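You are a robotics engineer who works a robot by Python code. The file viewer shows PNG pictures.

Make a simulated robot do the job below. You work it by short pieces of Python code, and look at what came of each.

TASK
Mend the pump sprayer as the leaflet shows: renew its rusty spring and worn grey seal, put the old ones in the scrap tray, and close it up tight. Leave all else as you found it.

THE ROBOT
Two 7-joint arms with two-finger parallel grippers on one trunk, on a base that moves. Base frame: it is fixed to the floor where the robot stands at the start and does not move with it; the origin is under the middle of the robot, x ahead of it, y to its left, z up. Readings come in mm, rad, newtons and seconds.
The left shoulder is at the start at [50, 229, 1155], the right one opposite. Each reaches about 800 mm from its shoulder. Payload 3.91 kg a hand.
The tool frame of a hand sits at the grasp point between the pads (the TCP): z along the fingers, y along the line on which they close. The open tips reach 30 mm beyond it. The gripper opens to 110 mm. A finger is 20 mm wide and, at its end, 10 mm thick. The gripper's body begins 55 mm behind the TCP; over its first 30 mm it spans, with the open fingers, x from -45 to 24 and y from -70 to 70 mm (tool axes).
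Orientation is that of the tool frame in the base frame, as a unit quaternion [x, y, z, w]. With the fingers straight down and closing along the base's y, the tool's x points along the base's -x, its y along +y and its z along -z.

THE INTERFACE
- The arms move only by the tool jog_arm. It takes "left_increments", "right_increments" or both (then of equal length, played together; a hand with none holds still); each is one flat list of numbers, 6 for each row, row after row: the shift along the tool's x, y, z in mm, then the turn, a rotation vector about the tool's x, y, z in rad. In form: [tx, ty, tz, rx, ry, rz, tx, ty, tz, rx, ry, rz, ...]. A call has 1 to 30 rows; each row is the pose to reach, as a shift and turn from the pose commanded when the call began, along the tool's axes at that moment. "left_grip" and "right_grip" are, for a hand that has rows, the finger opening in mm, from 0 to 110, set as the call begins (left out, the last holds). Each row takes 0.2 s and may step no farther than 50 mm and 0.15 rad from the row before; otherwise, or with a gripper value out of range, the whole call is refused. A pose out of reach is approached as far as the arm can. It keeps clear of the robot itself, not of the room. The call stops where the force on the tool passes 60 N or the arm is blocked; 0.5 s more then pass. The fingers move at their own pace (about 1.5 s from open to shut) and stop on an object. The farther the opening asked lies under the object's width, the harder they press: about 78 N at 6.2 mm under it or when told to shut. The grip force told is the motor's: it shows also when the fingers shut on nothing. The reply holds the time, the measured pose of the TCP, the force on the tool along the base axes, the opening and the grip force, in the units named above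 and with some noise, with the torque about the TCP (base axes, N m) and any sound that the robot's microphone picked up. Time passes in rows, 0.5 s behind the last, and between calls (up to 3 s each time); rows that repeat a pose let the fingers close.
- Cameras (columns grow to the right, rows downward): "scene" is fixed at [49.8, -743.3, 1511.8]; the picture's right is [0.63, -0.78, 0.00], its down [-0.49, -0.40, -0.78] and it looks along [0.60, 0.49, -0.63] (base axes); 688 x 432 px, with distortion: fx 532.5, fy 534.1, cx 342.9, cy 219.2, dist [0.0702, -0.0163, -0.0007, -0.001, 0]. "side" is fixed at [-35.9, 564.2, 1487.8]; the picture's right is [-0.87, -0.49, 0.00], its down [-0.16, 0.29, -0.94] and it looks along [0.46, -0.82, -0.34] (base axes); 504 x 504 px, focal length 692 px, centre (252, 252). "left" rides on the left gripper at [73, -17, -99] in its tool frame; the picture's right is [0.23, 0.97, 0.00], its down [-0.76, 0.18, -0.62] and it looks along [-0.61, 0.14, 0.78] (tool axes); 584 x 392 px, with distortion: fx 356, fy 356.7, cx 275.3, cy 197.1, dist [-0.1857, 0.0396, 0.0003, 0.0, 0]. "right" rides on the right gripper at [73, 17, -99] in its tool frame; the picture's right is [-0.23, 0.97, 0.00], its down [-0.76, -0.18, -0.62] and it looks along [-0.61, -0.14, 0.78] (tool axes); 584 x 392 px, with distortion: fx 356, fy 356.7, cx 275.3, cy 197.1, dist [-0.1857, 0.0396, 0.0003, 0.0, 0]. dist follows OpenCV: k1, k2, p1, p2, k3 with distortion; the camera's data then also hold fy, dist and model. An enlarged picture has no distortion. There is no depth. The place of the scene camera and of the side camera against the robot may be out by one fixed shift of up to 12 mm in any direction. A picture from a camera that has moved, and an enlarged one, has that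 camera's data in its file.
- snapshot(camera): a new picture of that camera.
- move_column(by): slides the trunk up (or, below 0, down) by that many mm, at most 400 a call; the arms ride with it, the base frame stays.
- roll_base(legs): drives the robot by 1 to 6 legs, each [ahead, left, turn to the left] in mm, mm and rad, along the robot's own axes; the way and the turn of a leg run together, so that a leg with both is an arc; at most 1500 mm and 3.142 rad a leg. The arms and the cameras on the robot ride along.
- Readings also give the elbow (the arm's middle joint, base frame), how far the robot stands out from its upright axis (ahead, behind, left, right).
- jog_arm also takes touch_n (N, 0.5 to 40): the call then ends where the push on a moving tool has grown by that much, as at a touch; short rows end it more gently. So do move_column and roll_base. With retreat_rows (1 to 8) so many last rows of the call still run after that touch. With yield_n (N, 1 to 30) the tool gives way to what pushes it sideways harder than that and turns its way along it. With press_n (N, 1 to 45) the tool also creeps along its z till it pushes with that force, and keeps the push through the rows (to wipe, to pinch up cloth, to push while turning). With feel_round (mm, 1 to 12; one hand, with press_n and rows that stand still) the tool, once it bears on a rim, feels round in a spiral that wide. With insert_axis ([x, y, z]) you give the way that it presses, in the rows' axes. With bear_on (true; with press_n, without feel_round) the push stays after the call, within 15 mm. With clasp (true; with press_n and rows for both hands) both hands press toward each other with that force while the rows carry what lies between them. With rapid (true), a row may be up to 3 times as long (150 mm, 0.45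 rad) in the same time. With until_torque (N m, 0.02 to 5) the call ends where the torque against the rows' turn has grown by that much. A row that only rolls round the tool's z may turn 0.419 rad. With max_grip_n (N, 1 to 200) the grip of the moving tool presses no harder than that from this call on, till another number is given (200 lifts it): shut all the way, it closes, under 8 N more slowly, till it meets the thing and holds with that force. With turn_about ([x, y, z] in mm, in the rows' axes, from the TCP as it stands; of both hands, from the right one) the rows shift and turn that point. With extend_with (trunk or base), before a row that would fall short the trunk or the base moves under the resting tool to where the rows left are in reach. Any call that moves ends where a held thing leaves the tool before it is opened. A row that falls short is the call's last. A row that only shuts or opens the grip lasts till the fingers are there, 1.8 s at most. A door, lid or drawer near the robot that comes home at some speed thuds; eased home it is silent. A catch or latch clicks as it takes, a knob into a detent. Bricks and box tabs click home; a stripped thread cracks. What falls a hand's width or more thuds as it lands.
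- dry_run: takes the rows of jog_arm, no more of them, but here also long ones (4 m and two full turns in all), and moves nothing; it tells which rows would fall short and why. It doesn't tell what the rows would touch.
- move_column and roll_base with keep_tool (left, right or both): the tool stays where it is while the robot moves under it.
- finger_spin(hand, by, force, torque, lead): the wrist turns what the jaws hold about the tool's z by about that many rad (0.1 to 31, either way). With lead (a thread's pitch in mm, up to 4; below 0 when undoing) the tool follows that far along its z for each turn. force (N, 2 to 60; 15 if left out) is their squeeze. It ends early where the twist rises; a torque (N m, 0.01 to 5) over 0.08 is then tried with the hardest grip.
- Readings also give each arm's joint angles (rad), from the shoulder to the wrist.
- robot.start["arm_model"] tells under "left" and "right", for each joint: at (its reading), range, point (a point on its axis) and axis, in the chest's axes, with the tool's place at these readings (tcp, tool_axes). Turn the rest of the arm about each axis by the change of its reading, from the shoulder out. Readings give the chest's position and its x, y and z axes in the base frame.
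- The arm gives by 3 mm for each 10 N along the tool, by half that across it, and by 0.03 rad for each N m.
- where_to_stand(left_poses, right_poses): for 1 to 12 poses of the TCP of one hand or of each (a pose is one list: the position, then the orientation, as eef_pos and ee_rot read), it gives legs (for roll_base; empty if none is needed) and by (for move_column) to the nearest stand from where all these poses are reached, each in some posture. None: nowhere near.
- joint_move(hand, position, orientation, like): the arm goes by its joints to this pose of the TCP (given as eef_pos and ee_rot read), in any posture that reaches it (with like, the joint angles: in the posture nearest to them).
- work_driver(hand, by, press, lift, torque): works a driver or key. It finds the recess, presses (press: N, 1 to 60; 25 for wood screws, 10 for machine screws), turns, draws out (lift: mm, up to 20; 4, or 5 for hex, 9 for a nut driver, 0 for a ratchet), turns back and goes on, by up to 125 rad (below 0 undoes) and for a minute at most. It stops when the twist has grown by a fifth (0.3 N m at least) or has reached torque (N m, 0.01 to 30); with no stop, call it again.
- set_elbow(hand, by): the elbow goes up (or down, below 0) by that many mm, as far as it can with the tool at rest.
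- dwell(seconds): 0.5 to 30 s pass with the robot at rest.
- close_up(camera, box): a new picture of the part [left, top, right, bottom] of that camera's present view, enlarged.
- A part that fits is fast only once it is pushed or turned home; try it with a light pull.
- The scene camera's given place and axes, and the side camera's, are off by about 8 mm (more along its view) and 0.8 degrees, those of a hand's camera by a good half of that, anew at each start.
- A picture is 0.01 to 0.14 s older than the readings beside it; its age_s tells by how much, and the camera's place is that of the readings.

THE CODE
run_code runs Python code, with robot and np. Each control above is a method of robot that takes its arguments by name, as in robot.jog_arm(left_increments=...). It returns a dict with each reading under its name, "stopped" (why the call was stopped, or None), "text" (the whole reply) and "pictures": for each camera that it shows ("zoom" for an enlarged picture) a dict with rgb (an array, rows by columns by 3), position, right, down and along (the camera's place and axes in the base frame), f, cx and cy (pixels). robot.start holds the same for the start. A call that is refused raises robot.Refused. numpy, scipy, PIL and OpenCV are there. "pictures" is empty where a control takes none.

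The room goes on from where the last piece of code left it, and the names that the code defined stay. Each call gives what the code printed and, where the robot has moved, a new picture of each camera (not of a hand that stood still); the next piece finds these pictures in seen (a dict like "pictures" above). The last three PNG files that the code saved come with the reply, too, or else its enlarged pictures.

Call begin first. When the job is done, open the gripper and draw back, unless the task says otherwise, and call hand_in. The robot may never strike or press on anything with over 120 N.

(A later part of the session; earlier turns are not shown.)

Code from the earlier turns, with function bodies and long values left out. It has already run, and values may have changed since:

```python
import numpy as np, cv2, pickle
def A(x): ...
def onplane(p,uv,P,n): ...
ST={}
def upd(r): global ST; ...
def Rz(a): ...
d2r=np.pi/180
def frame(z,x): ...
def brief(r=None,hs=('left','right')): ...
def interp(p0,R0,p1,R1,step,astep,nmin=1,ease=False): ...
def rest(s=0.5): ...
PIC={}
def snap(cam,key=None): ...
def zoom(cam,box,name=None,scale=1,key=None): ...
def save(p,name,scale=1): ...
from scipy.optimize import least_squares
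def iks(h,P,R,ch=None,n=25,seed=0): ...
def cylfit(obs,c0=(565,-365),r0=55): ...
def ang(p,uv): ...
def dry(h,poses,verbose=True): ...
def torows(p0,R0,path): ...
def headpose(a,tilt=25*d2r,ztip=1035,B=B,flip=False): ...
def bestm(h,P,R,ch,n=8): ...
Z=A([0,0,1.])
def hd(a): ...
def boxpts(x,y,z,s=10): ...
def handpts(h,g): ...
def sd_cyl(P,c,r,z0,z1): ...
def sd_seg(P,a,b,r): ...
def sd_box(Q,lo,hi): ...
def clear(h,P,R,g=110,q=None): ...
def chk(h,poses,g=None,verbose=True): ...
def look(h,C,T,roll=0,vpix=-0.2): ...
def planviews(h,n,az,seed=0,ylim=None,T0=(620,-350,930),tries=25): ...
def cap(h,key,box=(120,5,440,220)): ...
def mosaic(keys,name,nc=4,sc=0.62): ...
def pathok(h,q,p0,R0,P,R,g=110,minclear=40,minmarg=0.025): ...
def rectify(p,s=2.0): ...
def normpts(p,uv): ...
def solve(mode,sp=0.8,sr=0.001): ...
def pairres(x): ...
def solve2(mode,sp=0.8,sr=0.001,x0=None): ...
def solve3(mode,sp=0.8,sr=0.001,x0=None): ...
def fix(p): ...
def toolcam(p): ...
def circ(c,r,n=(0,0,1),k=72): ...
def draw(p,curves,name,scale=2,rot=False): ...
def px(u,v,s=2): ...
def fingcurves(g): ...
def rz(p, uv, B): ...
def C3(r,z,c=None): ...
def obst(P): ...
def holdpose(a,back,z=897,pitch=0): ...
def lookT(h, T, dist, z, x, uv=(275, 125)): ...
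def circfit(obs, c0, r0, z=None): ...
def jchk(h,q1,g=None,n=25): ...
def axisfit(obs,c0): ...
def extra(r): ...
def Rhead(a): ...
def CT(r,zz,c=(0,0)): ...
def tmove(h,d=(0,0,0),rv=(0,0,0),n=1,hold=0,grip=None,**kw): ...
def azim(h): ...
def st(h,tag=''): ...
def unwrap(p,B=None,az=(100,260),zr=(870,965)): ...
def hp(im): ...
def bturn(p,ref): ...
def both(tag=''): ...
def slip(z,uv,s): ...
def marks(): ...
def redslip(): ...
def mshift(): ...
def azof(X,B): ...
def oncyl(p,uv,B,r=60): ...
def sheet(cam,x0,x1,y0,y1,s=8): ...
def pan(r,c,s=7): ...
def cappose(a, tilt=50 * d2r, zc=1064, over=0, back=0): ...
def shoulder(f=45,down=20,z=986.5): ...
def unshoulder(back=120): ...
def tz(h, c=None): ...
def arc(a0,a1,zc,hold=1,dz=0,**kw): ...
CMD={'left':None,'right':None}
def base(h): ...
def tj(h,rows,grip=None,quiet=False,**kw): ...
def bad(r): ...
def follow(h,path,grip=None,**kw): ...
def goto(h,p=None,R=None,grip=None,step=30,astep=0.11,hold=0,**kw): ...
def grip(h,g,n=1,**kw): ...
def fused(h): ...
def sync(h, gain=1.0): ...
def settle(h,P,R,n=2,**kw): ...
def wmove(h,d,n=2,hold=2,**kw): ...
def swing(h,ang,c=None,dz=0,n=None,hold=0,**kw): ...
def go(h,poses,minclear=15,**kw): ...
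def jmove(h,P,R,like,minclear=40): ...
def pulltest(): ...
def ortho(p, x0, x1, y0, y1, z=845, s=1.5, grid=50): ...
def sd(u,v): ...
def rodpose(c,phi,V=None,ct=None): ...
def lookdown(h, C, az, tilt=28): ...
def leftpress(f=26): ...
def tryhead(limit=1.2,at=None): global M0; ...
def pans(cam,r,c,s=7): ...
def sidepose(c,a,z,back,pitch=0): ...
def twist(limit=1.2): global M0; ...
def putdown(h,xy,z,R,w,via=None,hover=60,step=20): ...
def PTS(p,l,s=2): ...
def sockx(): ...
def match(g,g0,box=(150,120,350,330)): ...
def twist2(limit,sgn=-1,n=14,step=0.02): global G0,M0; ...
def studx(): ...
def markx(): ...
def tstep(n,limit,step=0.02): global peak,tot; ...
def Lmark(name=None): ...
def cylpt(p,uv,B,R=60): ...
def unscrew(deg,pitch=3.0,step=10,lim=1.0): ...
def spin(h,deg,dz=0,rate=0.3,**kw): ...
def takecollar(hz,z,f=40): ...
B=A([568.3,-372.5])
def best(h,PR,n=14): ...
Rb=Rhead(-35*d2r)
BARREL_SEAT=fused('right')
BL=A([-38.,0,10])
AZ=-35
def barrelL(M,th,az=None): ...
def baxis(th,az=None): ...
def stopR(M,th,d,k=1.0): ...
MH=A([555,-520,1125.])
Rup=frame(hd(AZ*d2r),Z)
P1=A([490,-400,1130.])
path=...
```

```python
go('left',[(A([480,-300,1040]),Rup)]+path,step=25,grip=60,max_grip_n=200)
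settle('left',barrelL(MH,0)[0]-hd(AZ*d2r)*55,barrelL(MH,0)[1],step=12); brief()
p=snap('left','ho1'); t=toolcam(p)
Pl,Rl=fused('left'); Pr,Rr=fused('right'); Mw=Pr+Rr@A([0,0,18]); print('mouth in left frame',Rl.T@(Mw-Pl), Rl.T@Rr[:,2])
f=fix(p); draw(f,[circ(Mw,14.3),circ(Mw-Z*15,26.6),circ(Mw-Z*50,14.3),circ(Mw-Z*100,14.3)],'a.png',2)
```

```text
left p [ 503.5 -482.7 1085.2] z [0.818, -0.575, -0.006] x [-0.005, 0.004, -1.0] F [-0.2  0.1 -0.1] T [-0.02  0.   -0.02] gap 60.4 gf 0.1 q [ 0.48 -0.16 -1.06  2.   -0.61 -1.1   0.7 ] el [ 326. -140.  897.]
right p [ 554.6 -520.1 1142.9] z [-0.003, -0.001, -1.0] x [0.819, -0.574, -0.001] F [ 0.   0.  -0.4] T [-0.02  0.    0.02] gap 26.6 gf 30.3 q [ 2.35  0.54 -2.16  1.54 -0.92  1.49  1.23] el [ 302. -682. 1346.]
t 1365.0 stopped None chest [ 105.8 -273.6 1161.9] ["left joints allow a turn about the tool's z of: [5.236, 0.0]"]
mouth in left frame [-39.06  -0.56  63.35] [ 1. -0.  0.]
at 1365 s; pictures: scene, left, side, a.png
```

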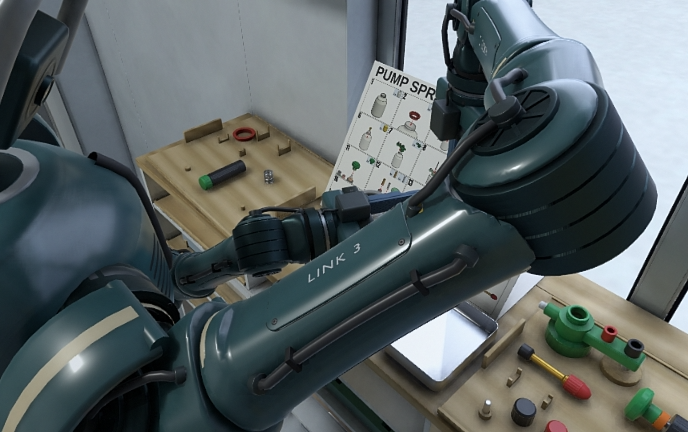

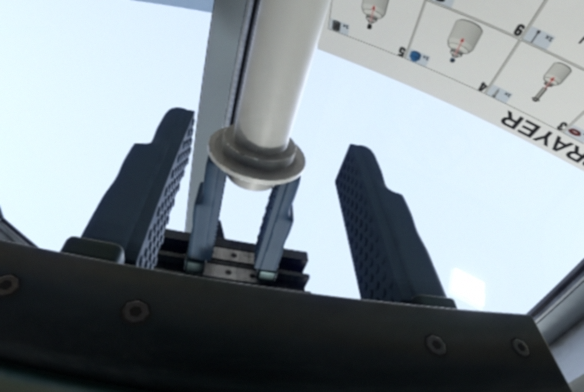

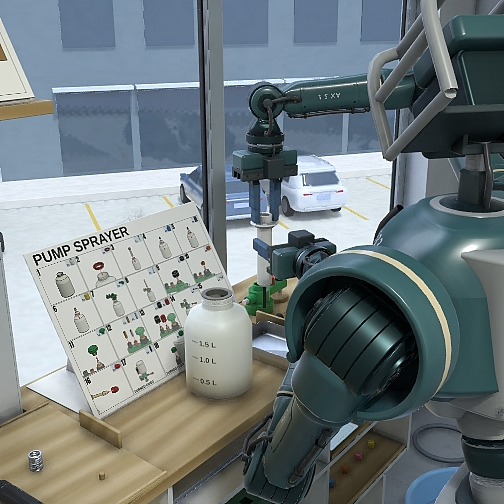

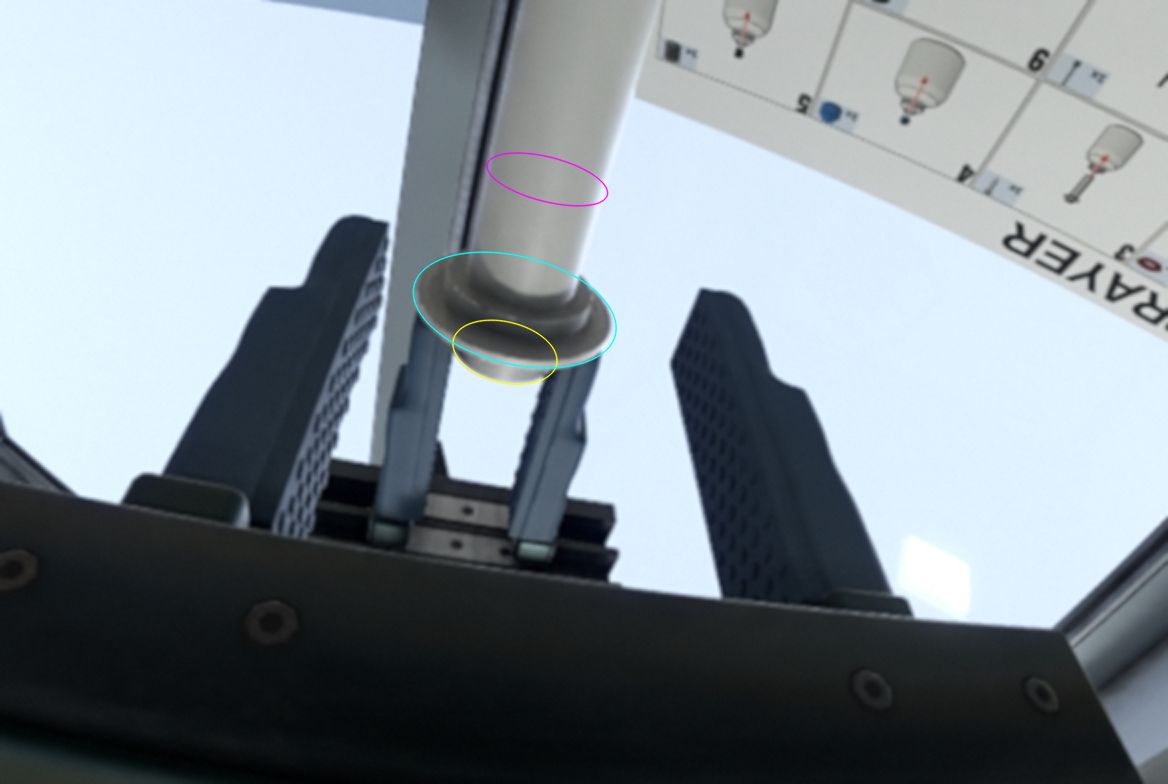

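```python
r=tmove('left',(-0.5,-0.5,53.3),n=12,touch_n=2); rest()
grip('left',0,n=7,max_grip_n=10); rest(); both()
grip('left',0,n=4,max_grip_n=70); rest(); both()
Pl,Rl=fused('left'); Pr,Rr=fused('right'); Mw=Pr+Rr@A([0,0,18]); BL=Rl.T@(Mw-Pl); print('BL',BL)
grip('right',31,n=4,max_grip_n=6); grip('right',42,n=2); wmove('right',(0,0,50),n=6,hold=1); sync('right'); sync('left'); both()
zoom('side',(230,180,330,280),'a.png',1.5); p=snap('right'); draw(fix(p),[circ(Mw,14.3),circ(Mw-Z*15,26.6)],'b.png',2)
```

```text
r p [ 554.6 -520.2 1142.8] az -35.0 F [-0.5 -0.9  0.3] T [-0.01  0.03 -0.02] gap 26.6 gf 30.4 q7 1.23
      left F [-0.4  0.9 -0.2] T [-0.01  0.    0.05] 27.3 7.4 [ 545.9 -513.9 1087. ]
 r p [ 554.6 -520.1 1142.8] az -35.0 F [-2.   0.3 -1.1] T [ 0.03 -0.01 -0.02] gap 26.6 gf 29.9 q7 1.23
      left F [-0.2  0.5  0.5] T [-0.03  0.02  0.03] 26.1 63.1 [ 545.9 -513.9 1087. ]
BL [-37.61   0.55  11.05]
 r p [ 554.3 -518.5 1193.1] az -35.0 F [ 0.2 -1.3 -0.6] T [0.   0.01 0.  ] gap 41.6 gf 0.0 q7 1.197
      left F [ 0.3 -0.1  0.7] T [ 0.03 -0.01 -0.04] 26.1 62.8 [ 545.9 -513.9 1086.9]
at 1379 s; pictures: scene, right, left, side, a.png, b.png
```

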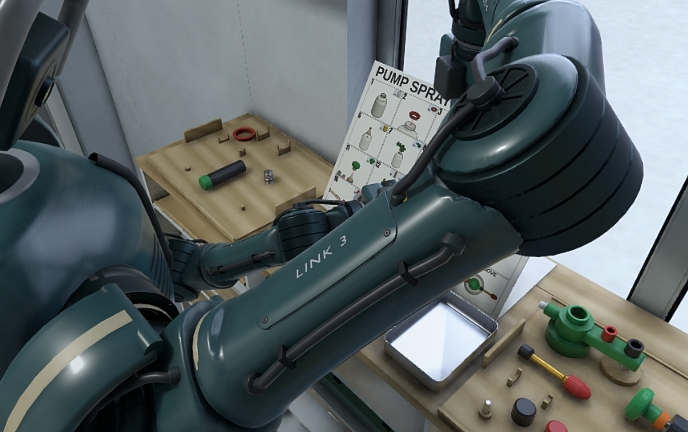

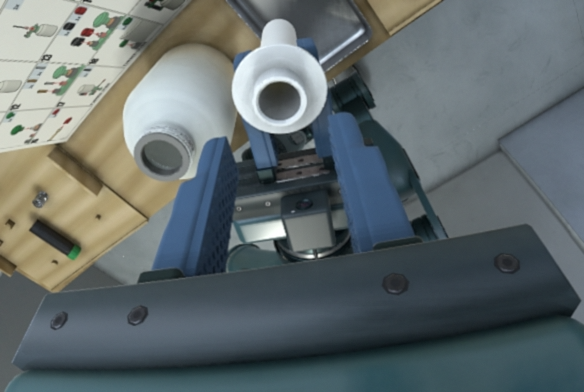

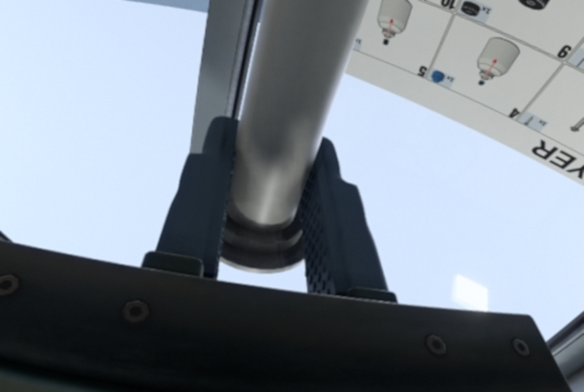

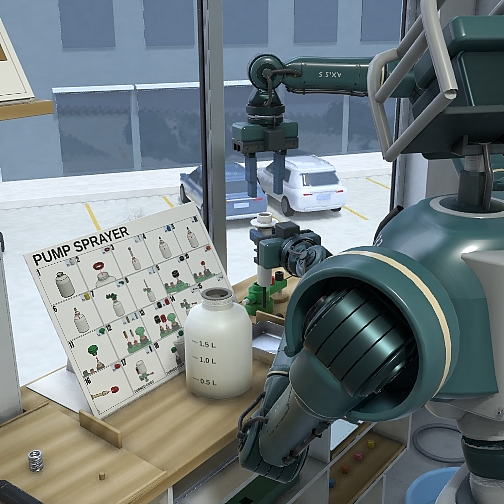

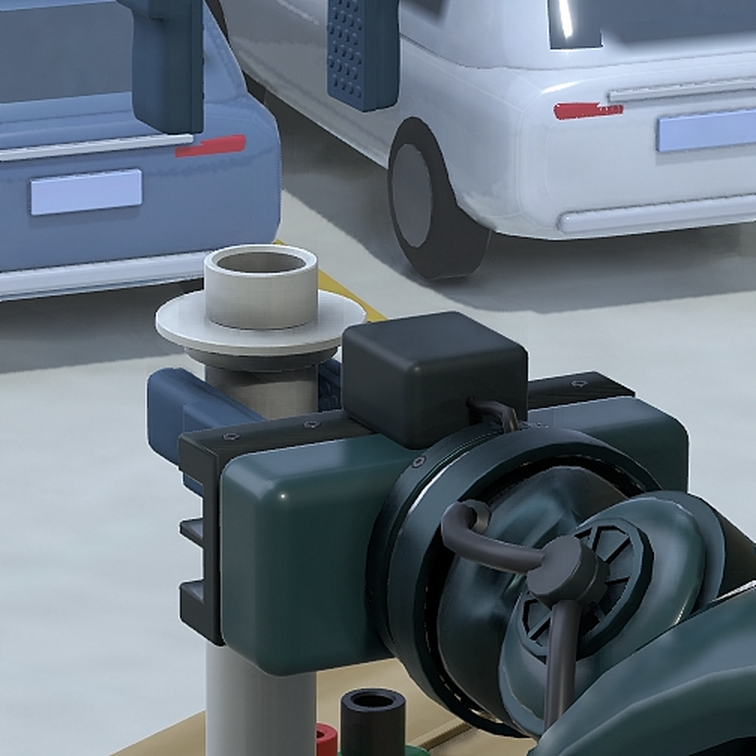

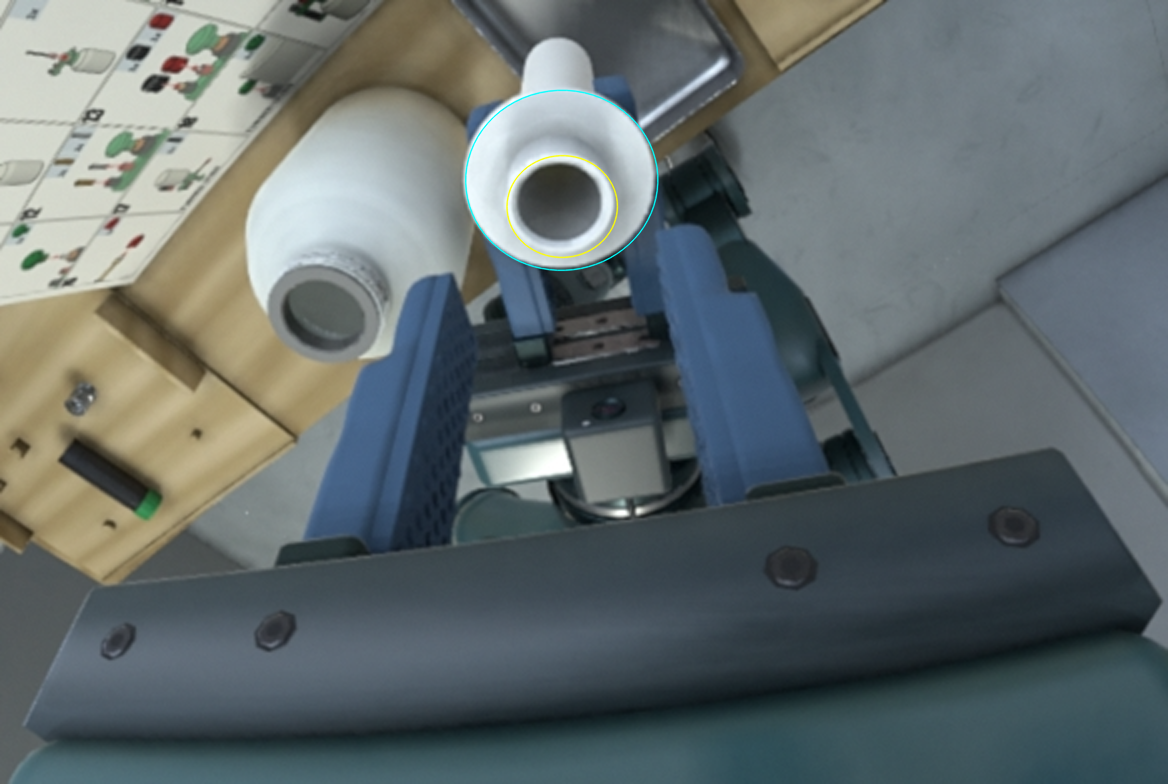

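```python
def barchk(poses):
    p0,R0=base('left'); w=(1e9,)
    for P,R in poses:
        for p,r in interp(p0,R0,A(P),R,10,0.06):
            s=np.arange(0,190,5.); X=p+r@BL+np.outer(s,r[:,0]); rad=np.where(s<148,14.5,3.5)
            for n,d in obst(X).items(): w=min(w,(float((d-rad).min()),n))
        p0,R0=A(P),R
    return w
MT=A([572,-540,1110.]); MU=A([572,-540,1150.])
pl=[barrelL(MU,0),barrelL(MU,30),barrelL(MU,60),barrelL(MU,80),barrelL(MT,84)]
chk('left',pl+[barrelL(MT,130)]); print(barchk(pl+[barrelL(MT,130)])); dry('left',pl+[barrelL(MT,130)])
pr=[(A([540,-620,1200]),Rhead(10*d2r)),(A([510,-670,1150]),frame(hd(55*d2r)*0.5-Z*0.87,hd(55*d2r))),stopR(MT,90,80)]
chk('right',pr+[stopR(MT,90,12),stopR(MT,130,12)]); dry('right',pr+[stopR(MT,90,12),stopR(MT,130,12)])
```

```text
chk [ 563. -534. 1112.] clear 54 body/neck ikerr 0 [ 0.66 -0.29 -0.96  1.71 -0.52 -1.    0.72]
  chk [ 573. -519. 1117.] clear 27 cam/bottle ikerr 0 [ 0.83 -0.14 -1.06  1.74 -0.42 -1.09  0.37]
  chk [ 581. -507. 1131.] clear 19 cam/neck ikerr 0 [ 1.02 -0.04 -1.17  1.77 -0.3  -1.16  0.02]
  chk [ 584. -503. 1143.] clear 34 cam/neck ikerr 0 [ 1.16  0.01 -1.26  1.78 -0.22 -1.2  -0.22]
  chk [ 584. -503. 1106.] clear 33 cam/neck ikerr 0 [ 1.11  0.04 -1.33  1.77 -0.3  -1.17 -0.21]
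  chk [ 580. -510. 1134.] clear 38 body/neck ikerr 0 [ 1.43  0.04 -1.53  1.77 -0.11 -1.25 -0.76]
(45.42662090570571, 'bottle')
dry: every row is in reach
  chk [ 540. -620. 1200.] clear 173 fing/neck ikerr 0 [ 2.36  0.74 -2.05  1.41 -1.03  1.75  0.26]
  chk [ 510. -670. 1150.] clear 224 fing/leaf ikerr 0 [ 2.24  1.24 -1.91  1.67 -1.01  1.43 -0.66]
  chk [ 509. -630. 1110.] clear 199 fing/bottle ikerr 0 [ 1.84  1.53 -2.02  1.86  0.13  0.79 -1.81]
  chk [ 548. -574. 1110.] clear 147 fing/bottle ikerr 0 [ 1.8   1.36 -2.    1.89  0.28  0.62 -1.93]
  chk [ 554. -566. 1083.] clear 44 wrist/table ikerr 0 [ 1.26  1.09 -1.81  1.67  0.99  1.27 -2.72]
dry: every row is in reach
at 1379 s; pictures: scene, side
```

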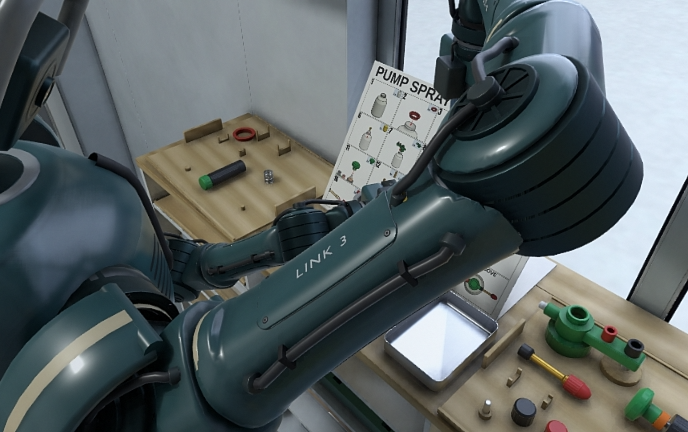

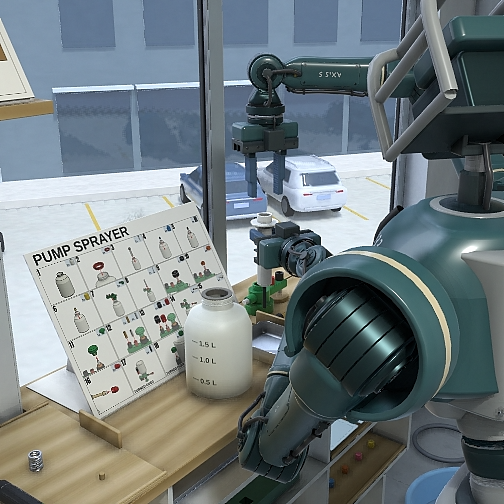

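```python
go('right',pr,step=30); sync('right'); goto('right',*stopR(MT,90,80),grip=0,max_grip_n=20)
MU=A([572,-540,1170.])
pl=[barrelL(MU,0),barrelL(MU,30),barrelL(MU,60),barrelL(MU,80),barrelL(MT,84)]
go('left',pl,step=20,astep=0.08); settle('left',*barrelL(MT,84),n=1); brief()
settle('right',*stopR(MT,90,45),step=10,n=1)
p=zoom('right',(180,20,380,154),None,key='st1'); Pl,Rl=fused('left'); Mw=Pl+Rl@BL; ax=-Rl[:,0]; print(Mw,ax)
draw(fix(p),[circ(Mw,14.2,ax),circ(Mw-ax*15,26.6,ax)],'a.png',2)
```

```text
left p [ 585.4 -501.9 1105.5] z [0.818, -0.575, 0.0] x [0.572, 0.814, -0.107] F [-0.2 -0.8 -0.2] T [-0.04  0.04  0.  ] gap 26.1 gf 62.4 q [ 1.19  0.05 -1.4   1.77 -0.27 -1.19 -0.12] el [ 479. -102. 1049.]
right p [ 507.4 -630.1 1109.7] z [0.57, 0.822, 0.004] x [0.001, -0.006, 1.0] F [ 0.   0.1 -0.1] T [ 0.   -0.03  0.06] gap 0.1 gf 0.1 q [ 1.78  1.54 -1.95  1.86  0.12  0.8  -1.8 ] el [ 104. -820. 1160.]
t 1396.2 stopped None chest [ 105.6 -275.  1161.5] ["left joints allow a turn about the tool's z of: [3.316, -2.094]"]
[ 572.91 -538.64 1110.37] [-0.57 -0.81  0.11]
at 1398 s; pictures: scene, right, left, side, a.png
```

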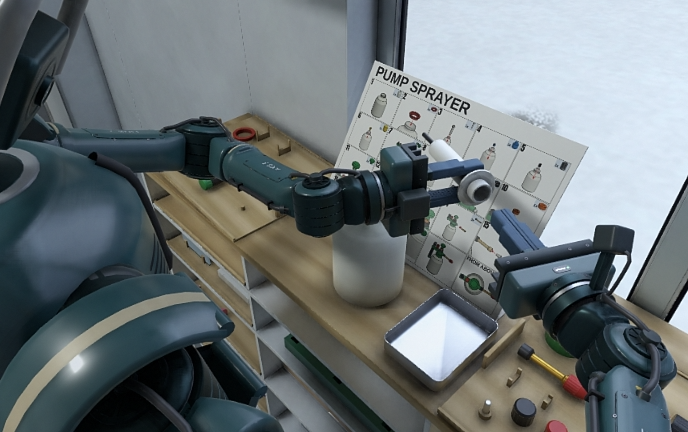

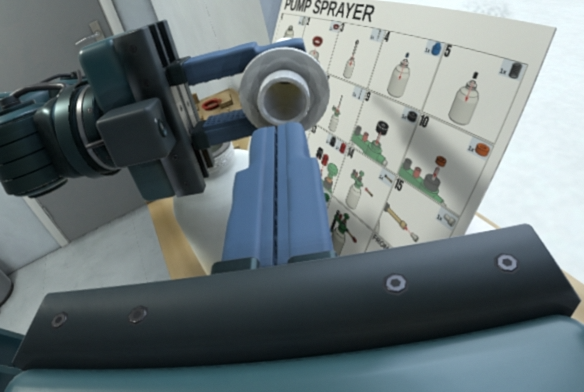

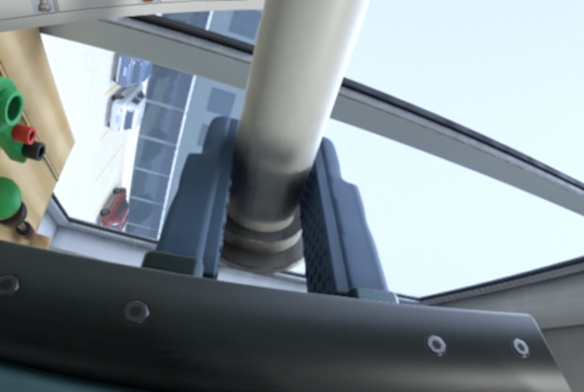

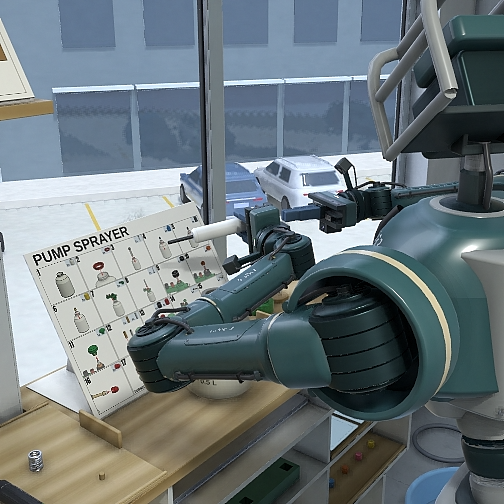

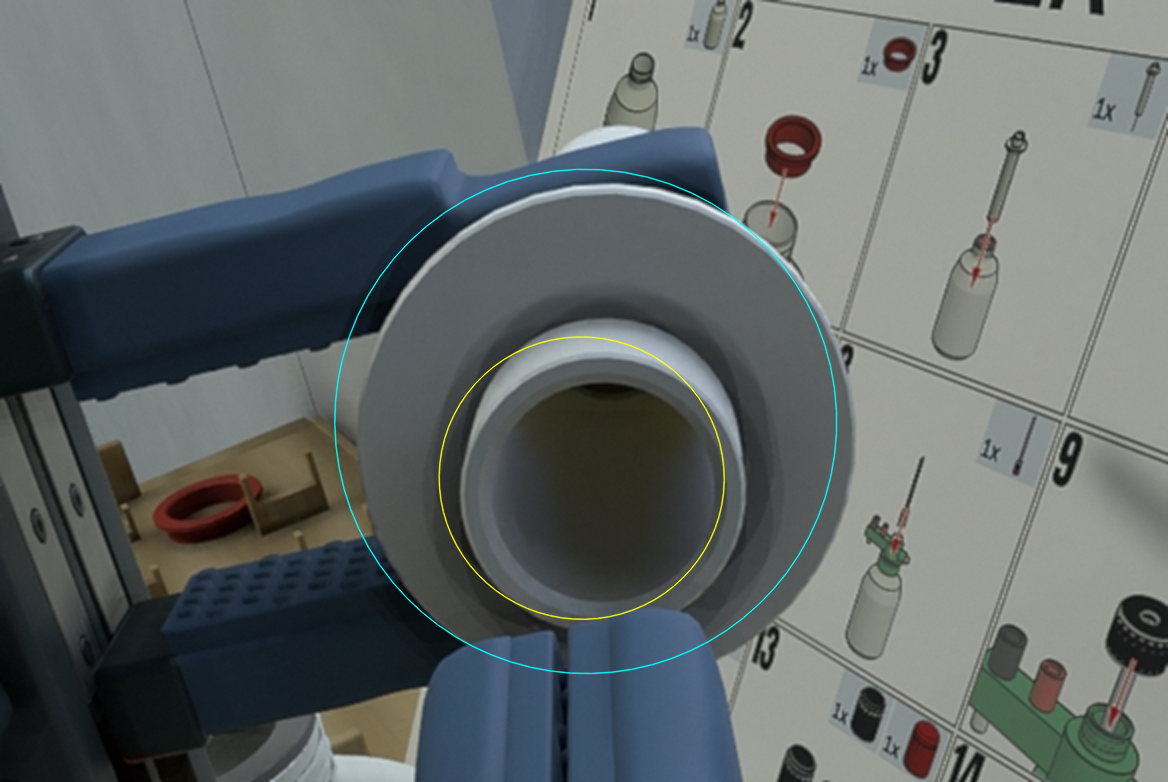

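```python
def ringfit(obs,c0,ax,r=None,fixd=False):
    # circle with normal ax through edge points; obs: list of (points, radius, offset along ax)
    def f(x):
        out=[]
        for pp,rr,off in obs:
            c=x+ax*off
            for p,uv in pp: out.append(np.linalg.norm(onplane(p,uv,c,ax)-c)-rr)
        return out+[((x-c0)@ax)*0.3]
    s=least_squares(f,c0); return s.x,A(s.fun)
f=fix(PIC['st1'])
m=PTS(f,[(461,500),(746,500),(603,356),(502,398),(704,398),(502,600)]); fl=PTS(f,[(357,435),(853,435),(605,188),(430,262),(780,262),(780,608)])
c,res=ringfit([(m,14.2,0),(fl,26.6,-15)],Mw,ax); print(c,c-Mw,(c-Mw)@ax,res)
DM=c-MT
settle('right',*stopR(MT+DM,90,11),step=6,n=1); goto('left',*barrelL(MT,90)); rest(); both()
zoom('right',(200,50,360,157),'a.png',2,key='st2'); zoom('scene',(440,150,540,230),'b.png',1.5)
```

```text
[ 574.36 -539.27 1107.96] [ 1.45 -0.63 -2.4 ] -0.5694773299757022 [-0.1   0.31  0.01 -0.1   0.08  0.41 -0.2  -0.06  0.1  -0.08 -0.07 -0.52 -0.17]
 r p [ 552.1 -573.2 1107.5] az 139.3 F [0.9 0.5 0.1] T [ 0.03 -0.01 -0.02] gap 0.1 gf 0.1 q7 -1.941
      left F [ 0.2  0.4 -0.2] T [-0.01  0.   -0.02] 26.1 62.2 [ 585.2 -500.9 1109.4]
at 1402 s; pictures: scene, right, left, side, a.png, b.png
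```

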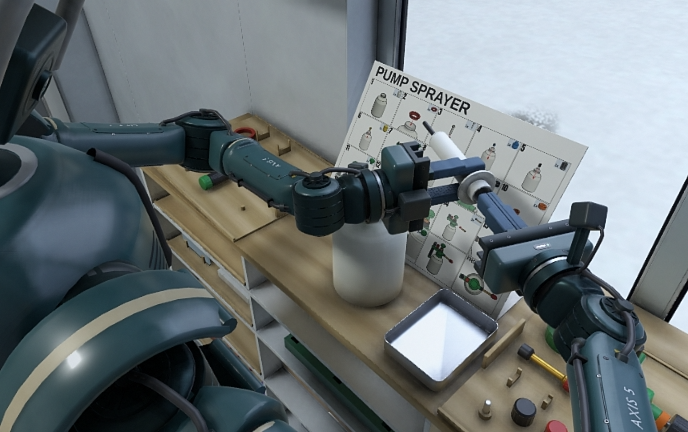

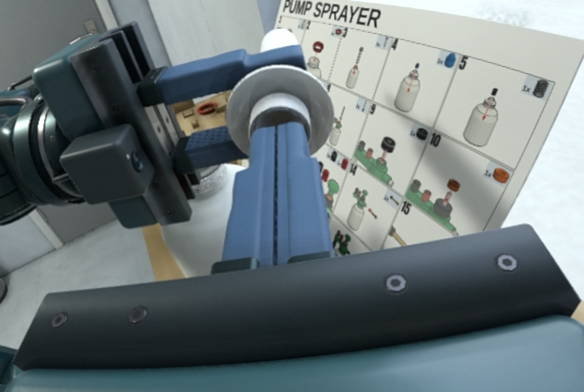

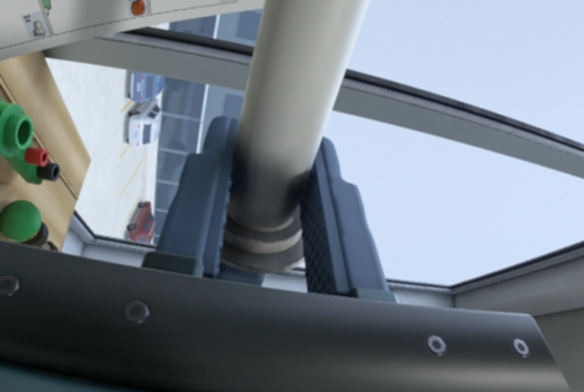

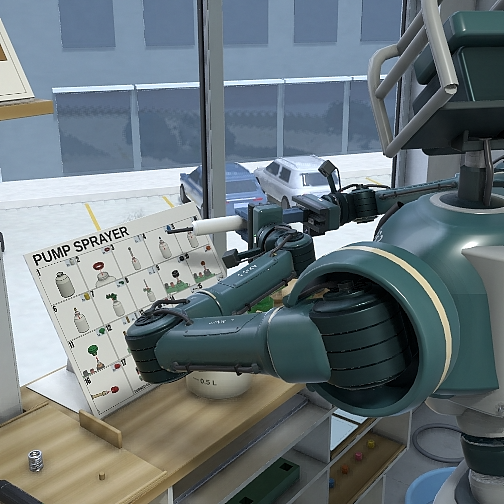

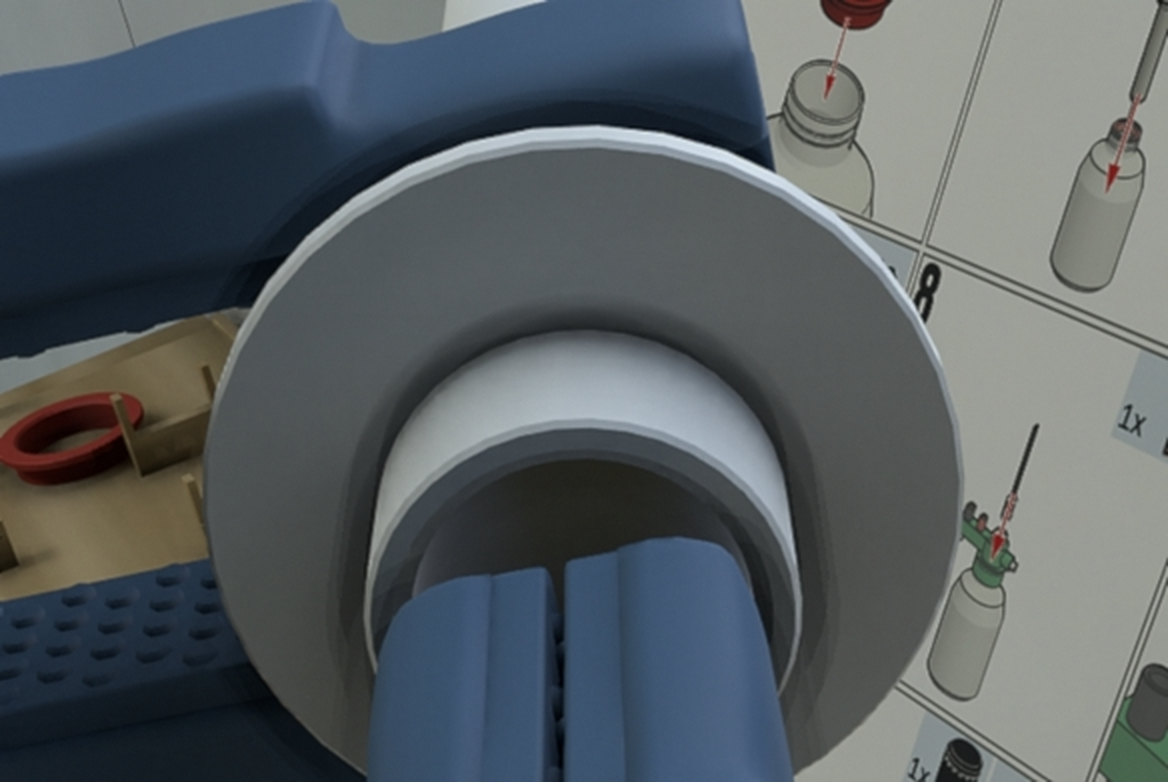

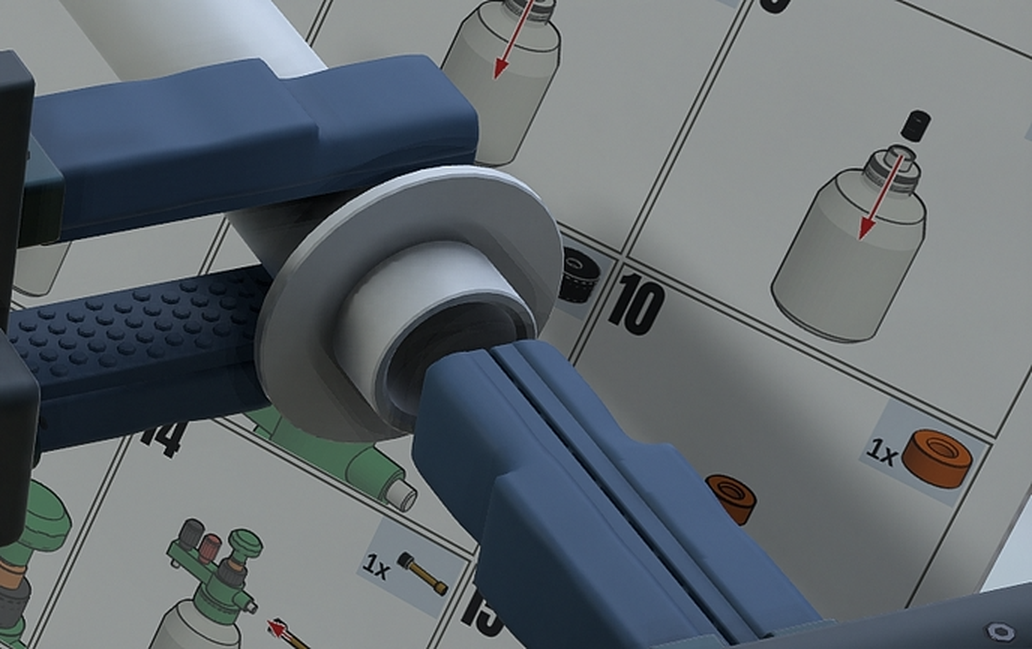

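```python
def dual(pl,pr,**kw):
    pL,RL=base('left'); pR,RR=base('right')
    r=upd(robot.jog_arm(left_increments=torows(pL,RL,pl),right_increments=torows(pR,RR,pr),**kw)); ex=extra(r)
    if r['stopped'] or ex: print('  !',r['stopped'],ex)
    if bad(r): CMD['left']=CMD['right']=None
    else: CMD['left']=(A(pl[-1][0]),pl[-1][1]); CMD['right']=(A(pr[-1][0]),pr[-1][1])
    return r
TH=90
def tilt(th,d=11,k=0.7,rate=1.5,hold=2):
    global TH
    n=max(1,int(np.ceil(abs(th-TH)/rate))); ts=list(np.linspace(TH,th,n+1)[1:])+[th]*hold
    for i in range(0,len(ts),30):
        r=dual([barrelL(MT,t) for t in ts[i:i+30]],[stopR(MT+DM,t,d,k if t>90 else 1) for t in ts[i:i+30]])
        if bad(r): raise RuntimeError('tilt stopped')
    TH=th
def yel(p):
    im=p['rgb'].astype(int); return int(((im[...,0]>90)&(im[...,1]>70)&(im[...,2]<0.45*im[...,1]))[150:390,180:400].sum())
for th in (102,106,109,112,115,118,121,124):
    tilt(th,hold=3); p=zoom('right',(200,50,360,157)); y=yel(p); print(th,y,ST['right_force'],ST['left_force'],ST['right_joint angles'][6])
    if y>500: break
save(p,'a.png',2); zoom('scene',(440,150,540,230),'b.png',1.5)
```

```text
102 0 [0.0, 1.2, -0.2] [-0.2, 0.2, -0.7] -2.208
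106 0 [0.3, 0.3, 0.5] [-0.6, 0.6, -1.0] -2.288
109 1488 [-0.1, -2.1, 0.1] [0.4, 1.4, -1.3] -2.349
at 1407 s; pictures: scene, right, left, side, a.png, b.png
```

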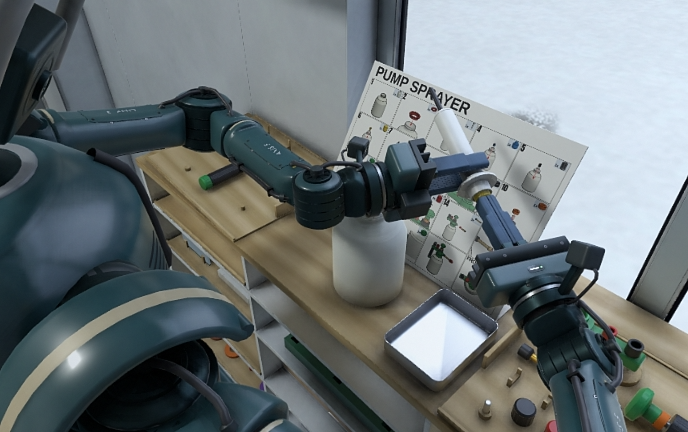

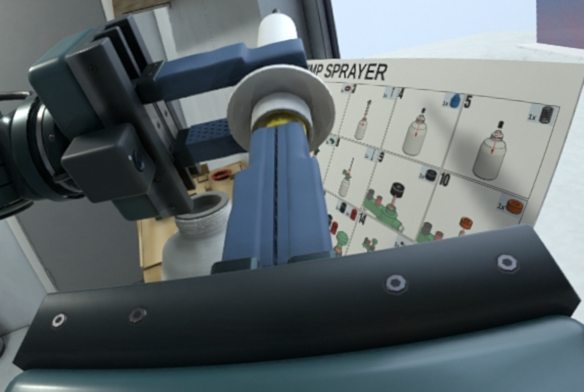

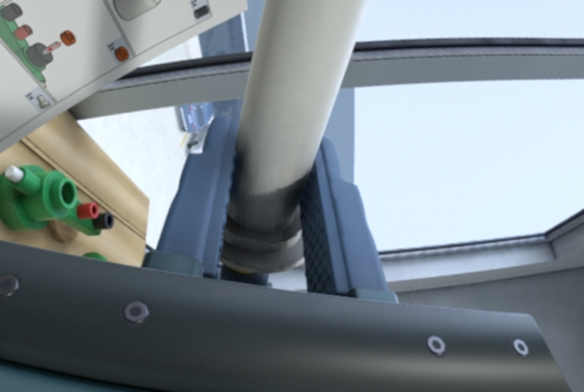

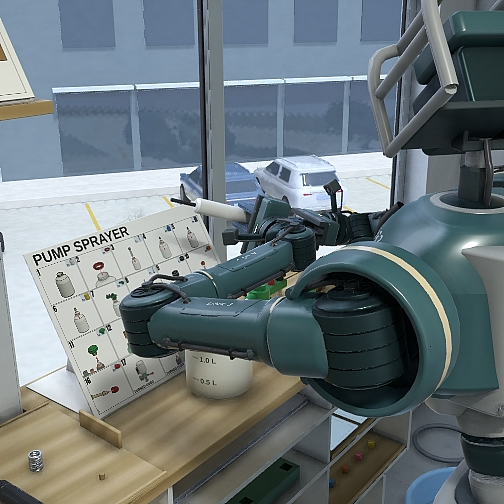

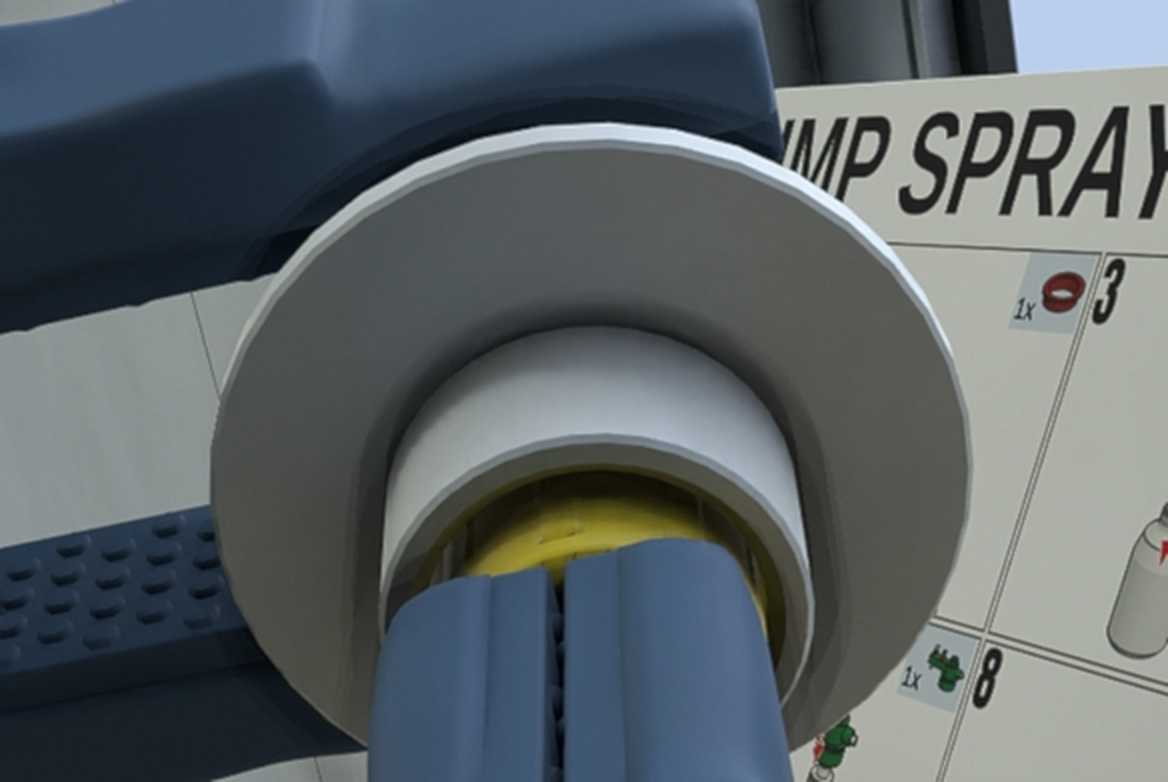

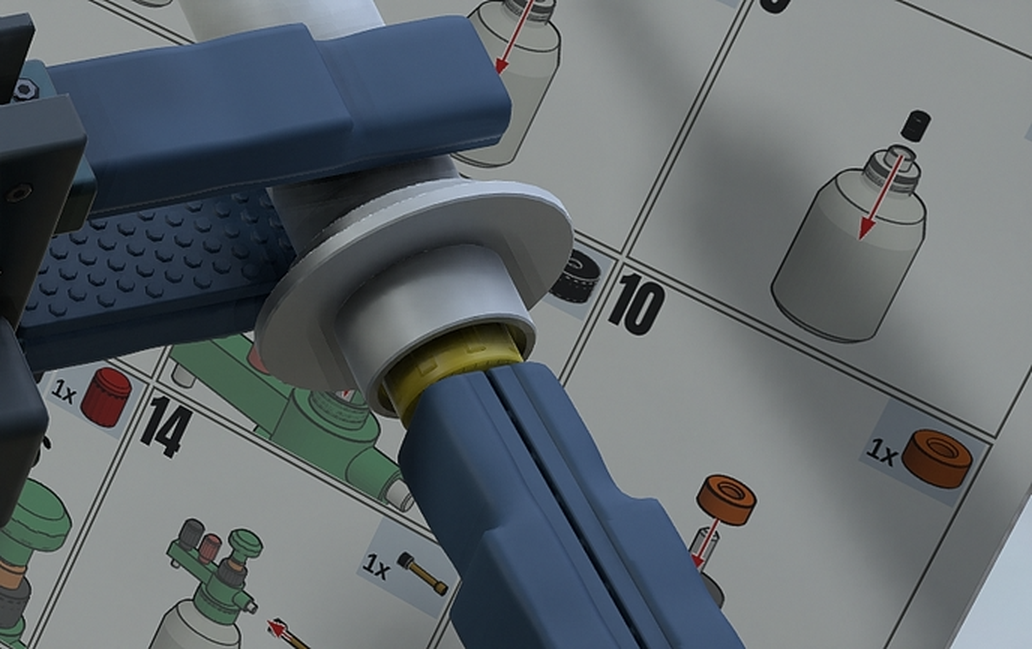

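```python
tilt(89,rate=2); goto('right',*stopR(MT+DM,89,16),step=3,hold=1); grip('right',32,n=5); rest()
p=zoom('right',(200,50,360,157),'a.png',2,key='y1'); zoom('scene',(440,150,540,230),'b.png',1.5,key='y1s')
```

```text
at 1413 s; pictures: scene, right, left, side, a.png, b.png
```

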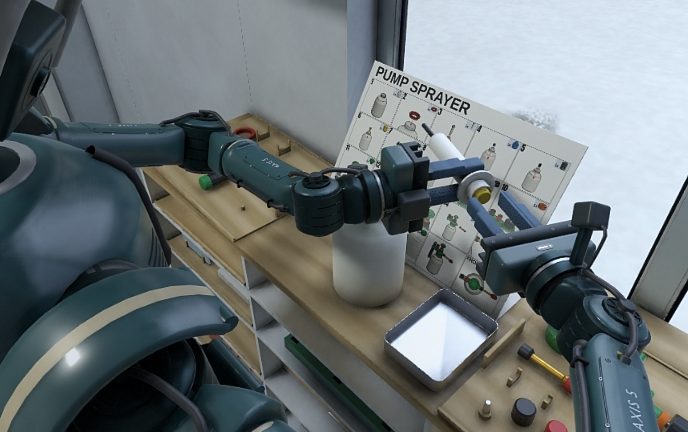

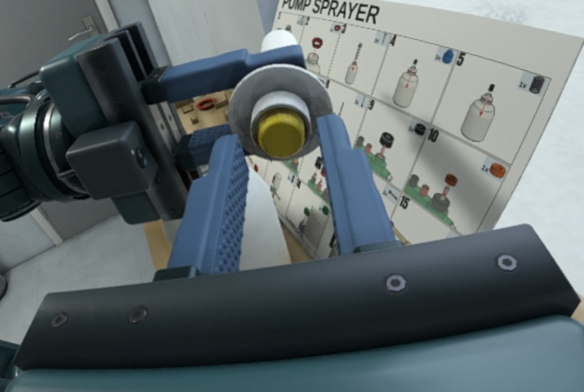

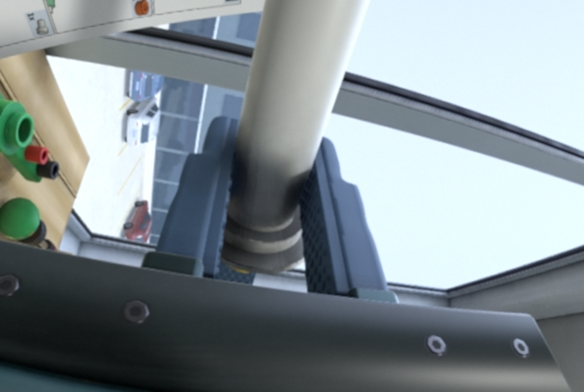

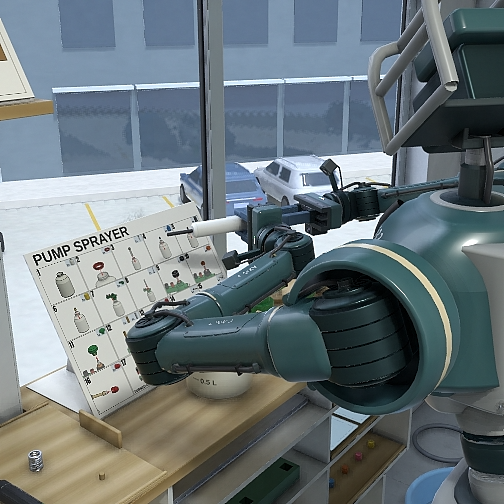

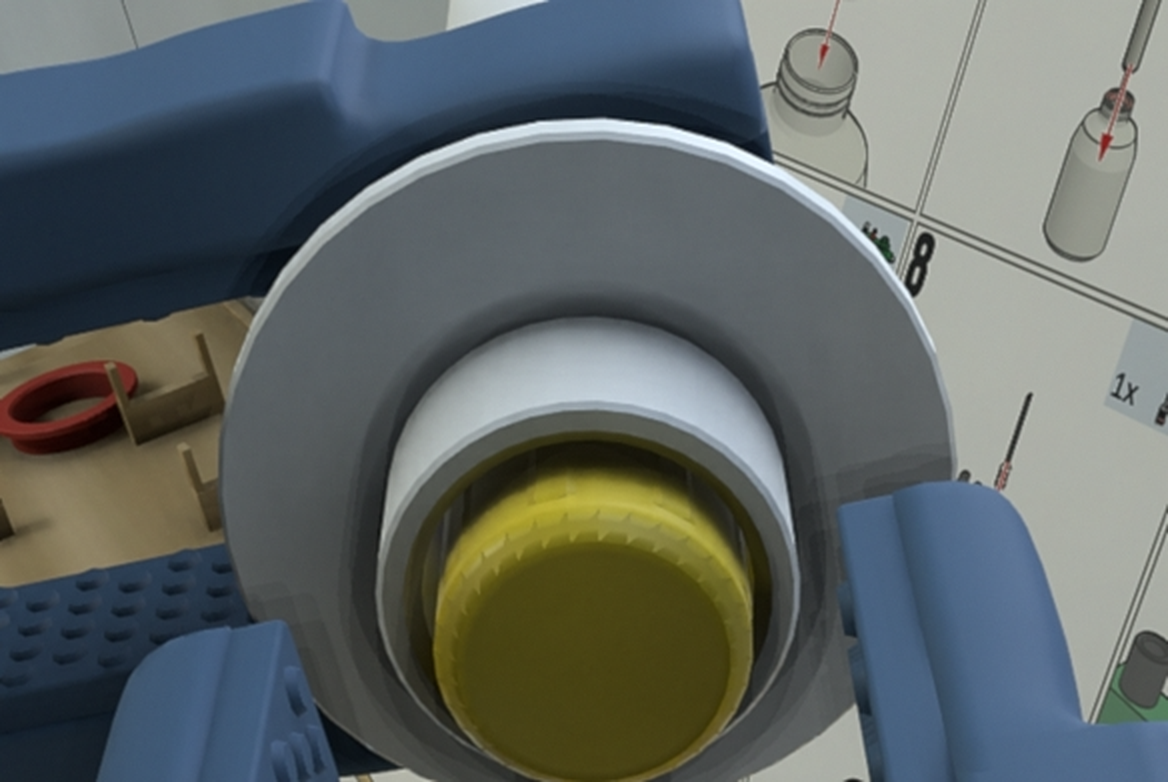

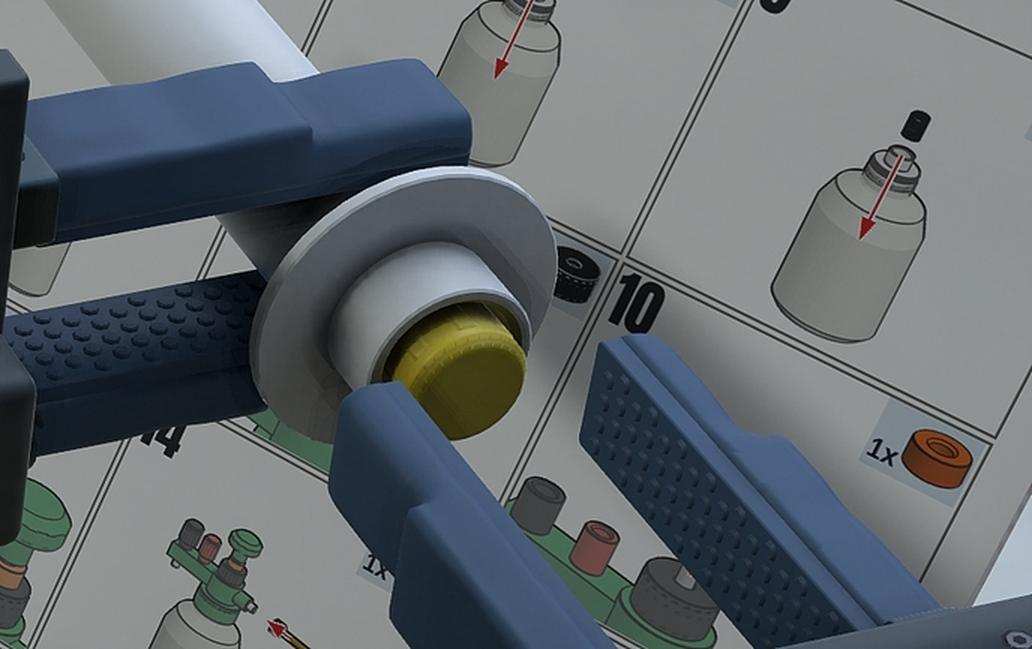

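```python
t=toolcam(PIC['y1'])
m=PTS(t,[(377,610),(799,610),(588,406),(440,465),(736,465)]); fl=PTS(t,[(219,490),(957,490),(588,130),(330,235),(846,235)])
c,res=ringfit([(m,14.2,0),(fl,26.6,15)],A([0,0,46.]),A([0,0,1.])); print('mouth in tool',c,res)
yc,res=circfit(PTS(t,[(433,655),(753,655),(593,505),(478,550),(708,550),(480,752)]),(0,0),10.5,c[2]-7); print('yellow',yc,res)
tmove('right',(c[0]-1.0,(c[1]+yc[1])/2,0),n=1,hold=1,grip=25); grip('right',25,n=2)
p0=base('right')[0]
r=tmove('right',(0,0,c[2]-30+3),n=20,touch_n=1.5,quiet=True); rest(); print(str(r['stopped'])[:20],(fused('right')[0]-p0)@base('right')[1][:,2]); both()
zoom('scene',(440,150,540,230),'b.png',1.5)
```

```text
mouth in tool [-2.64 -0.49 45.53] [ 0.15  0.15  0.17 -0.04 -0.14  0.05  0.17  0.24 -0.14 -0.23 -0.14]
yellow [-2.45 -0.19 10.56] [-0.09 -0.02  0.11 -0.03 -0.05  0.08]
stopped in row 17 (r 13.269993112273514
 r p [ 555.5 -566.3 1105.1] az 72.5 F [0.1 0.8 0.1] T [0.01 0.01 0.02] gap 25.1 gf 0.1 q7 -1.932
      left F [ 0.2  0.7 -0.5] T [-0.03  0.02 -0.03] 26.1 62.7 [ 586.1 -500.9 1106.7]
at 1419 s; pictures: scene, right, side, b.png
```

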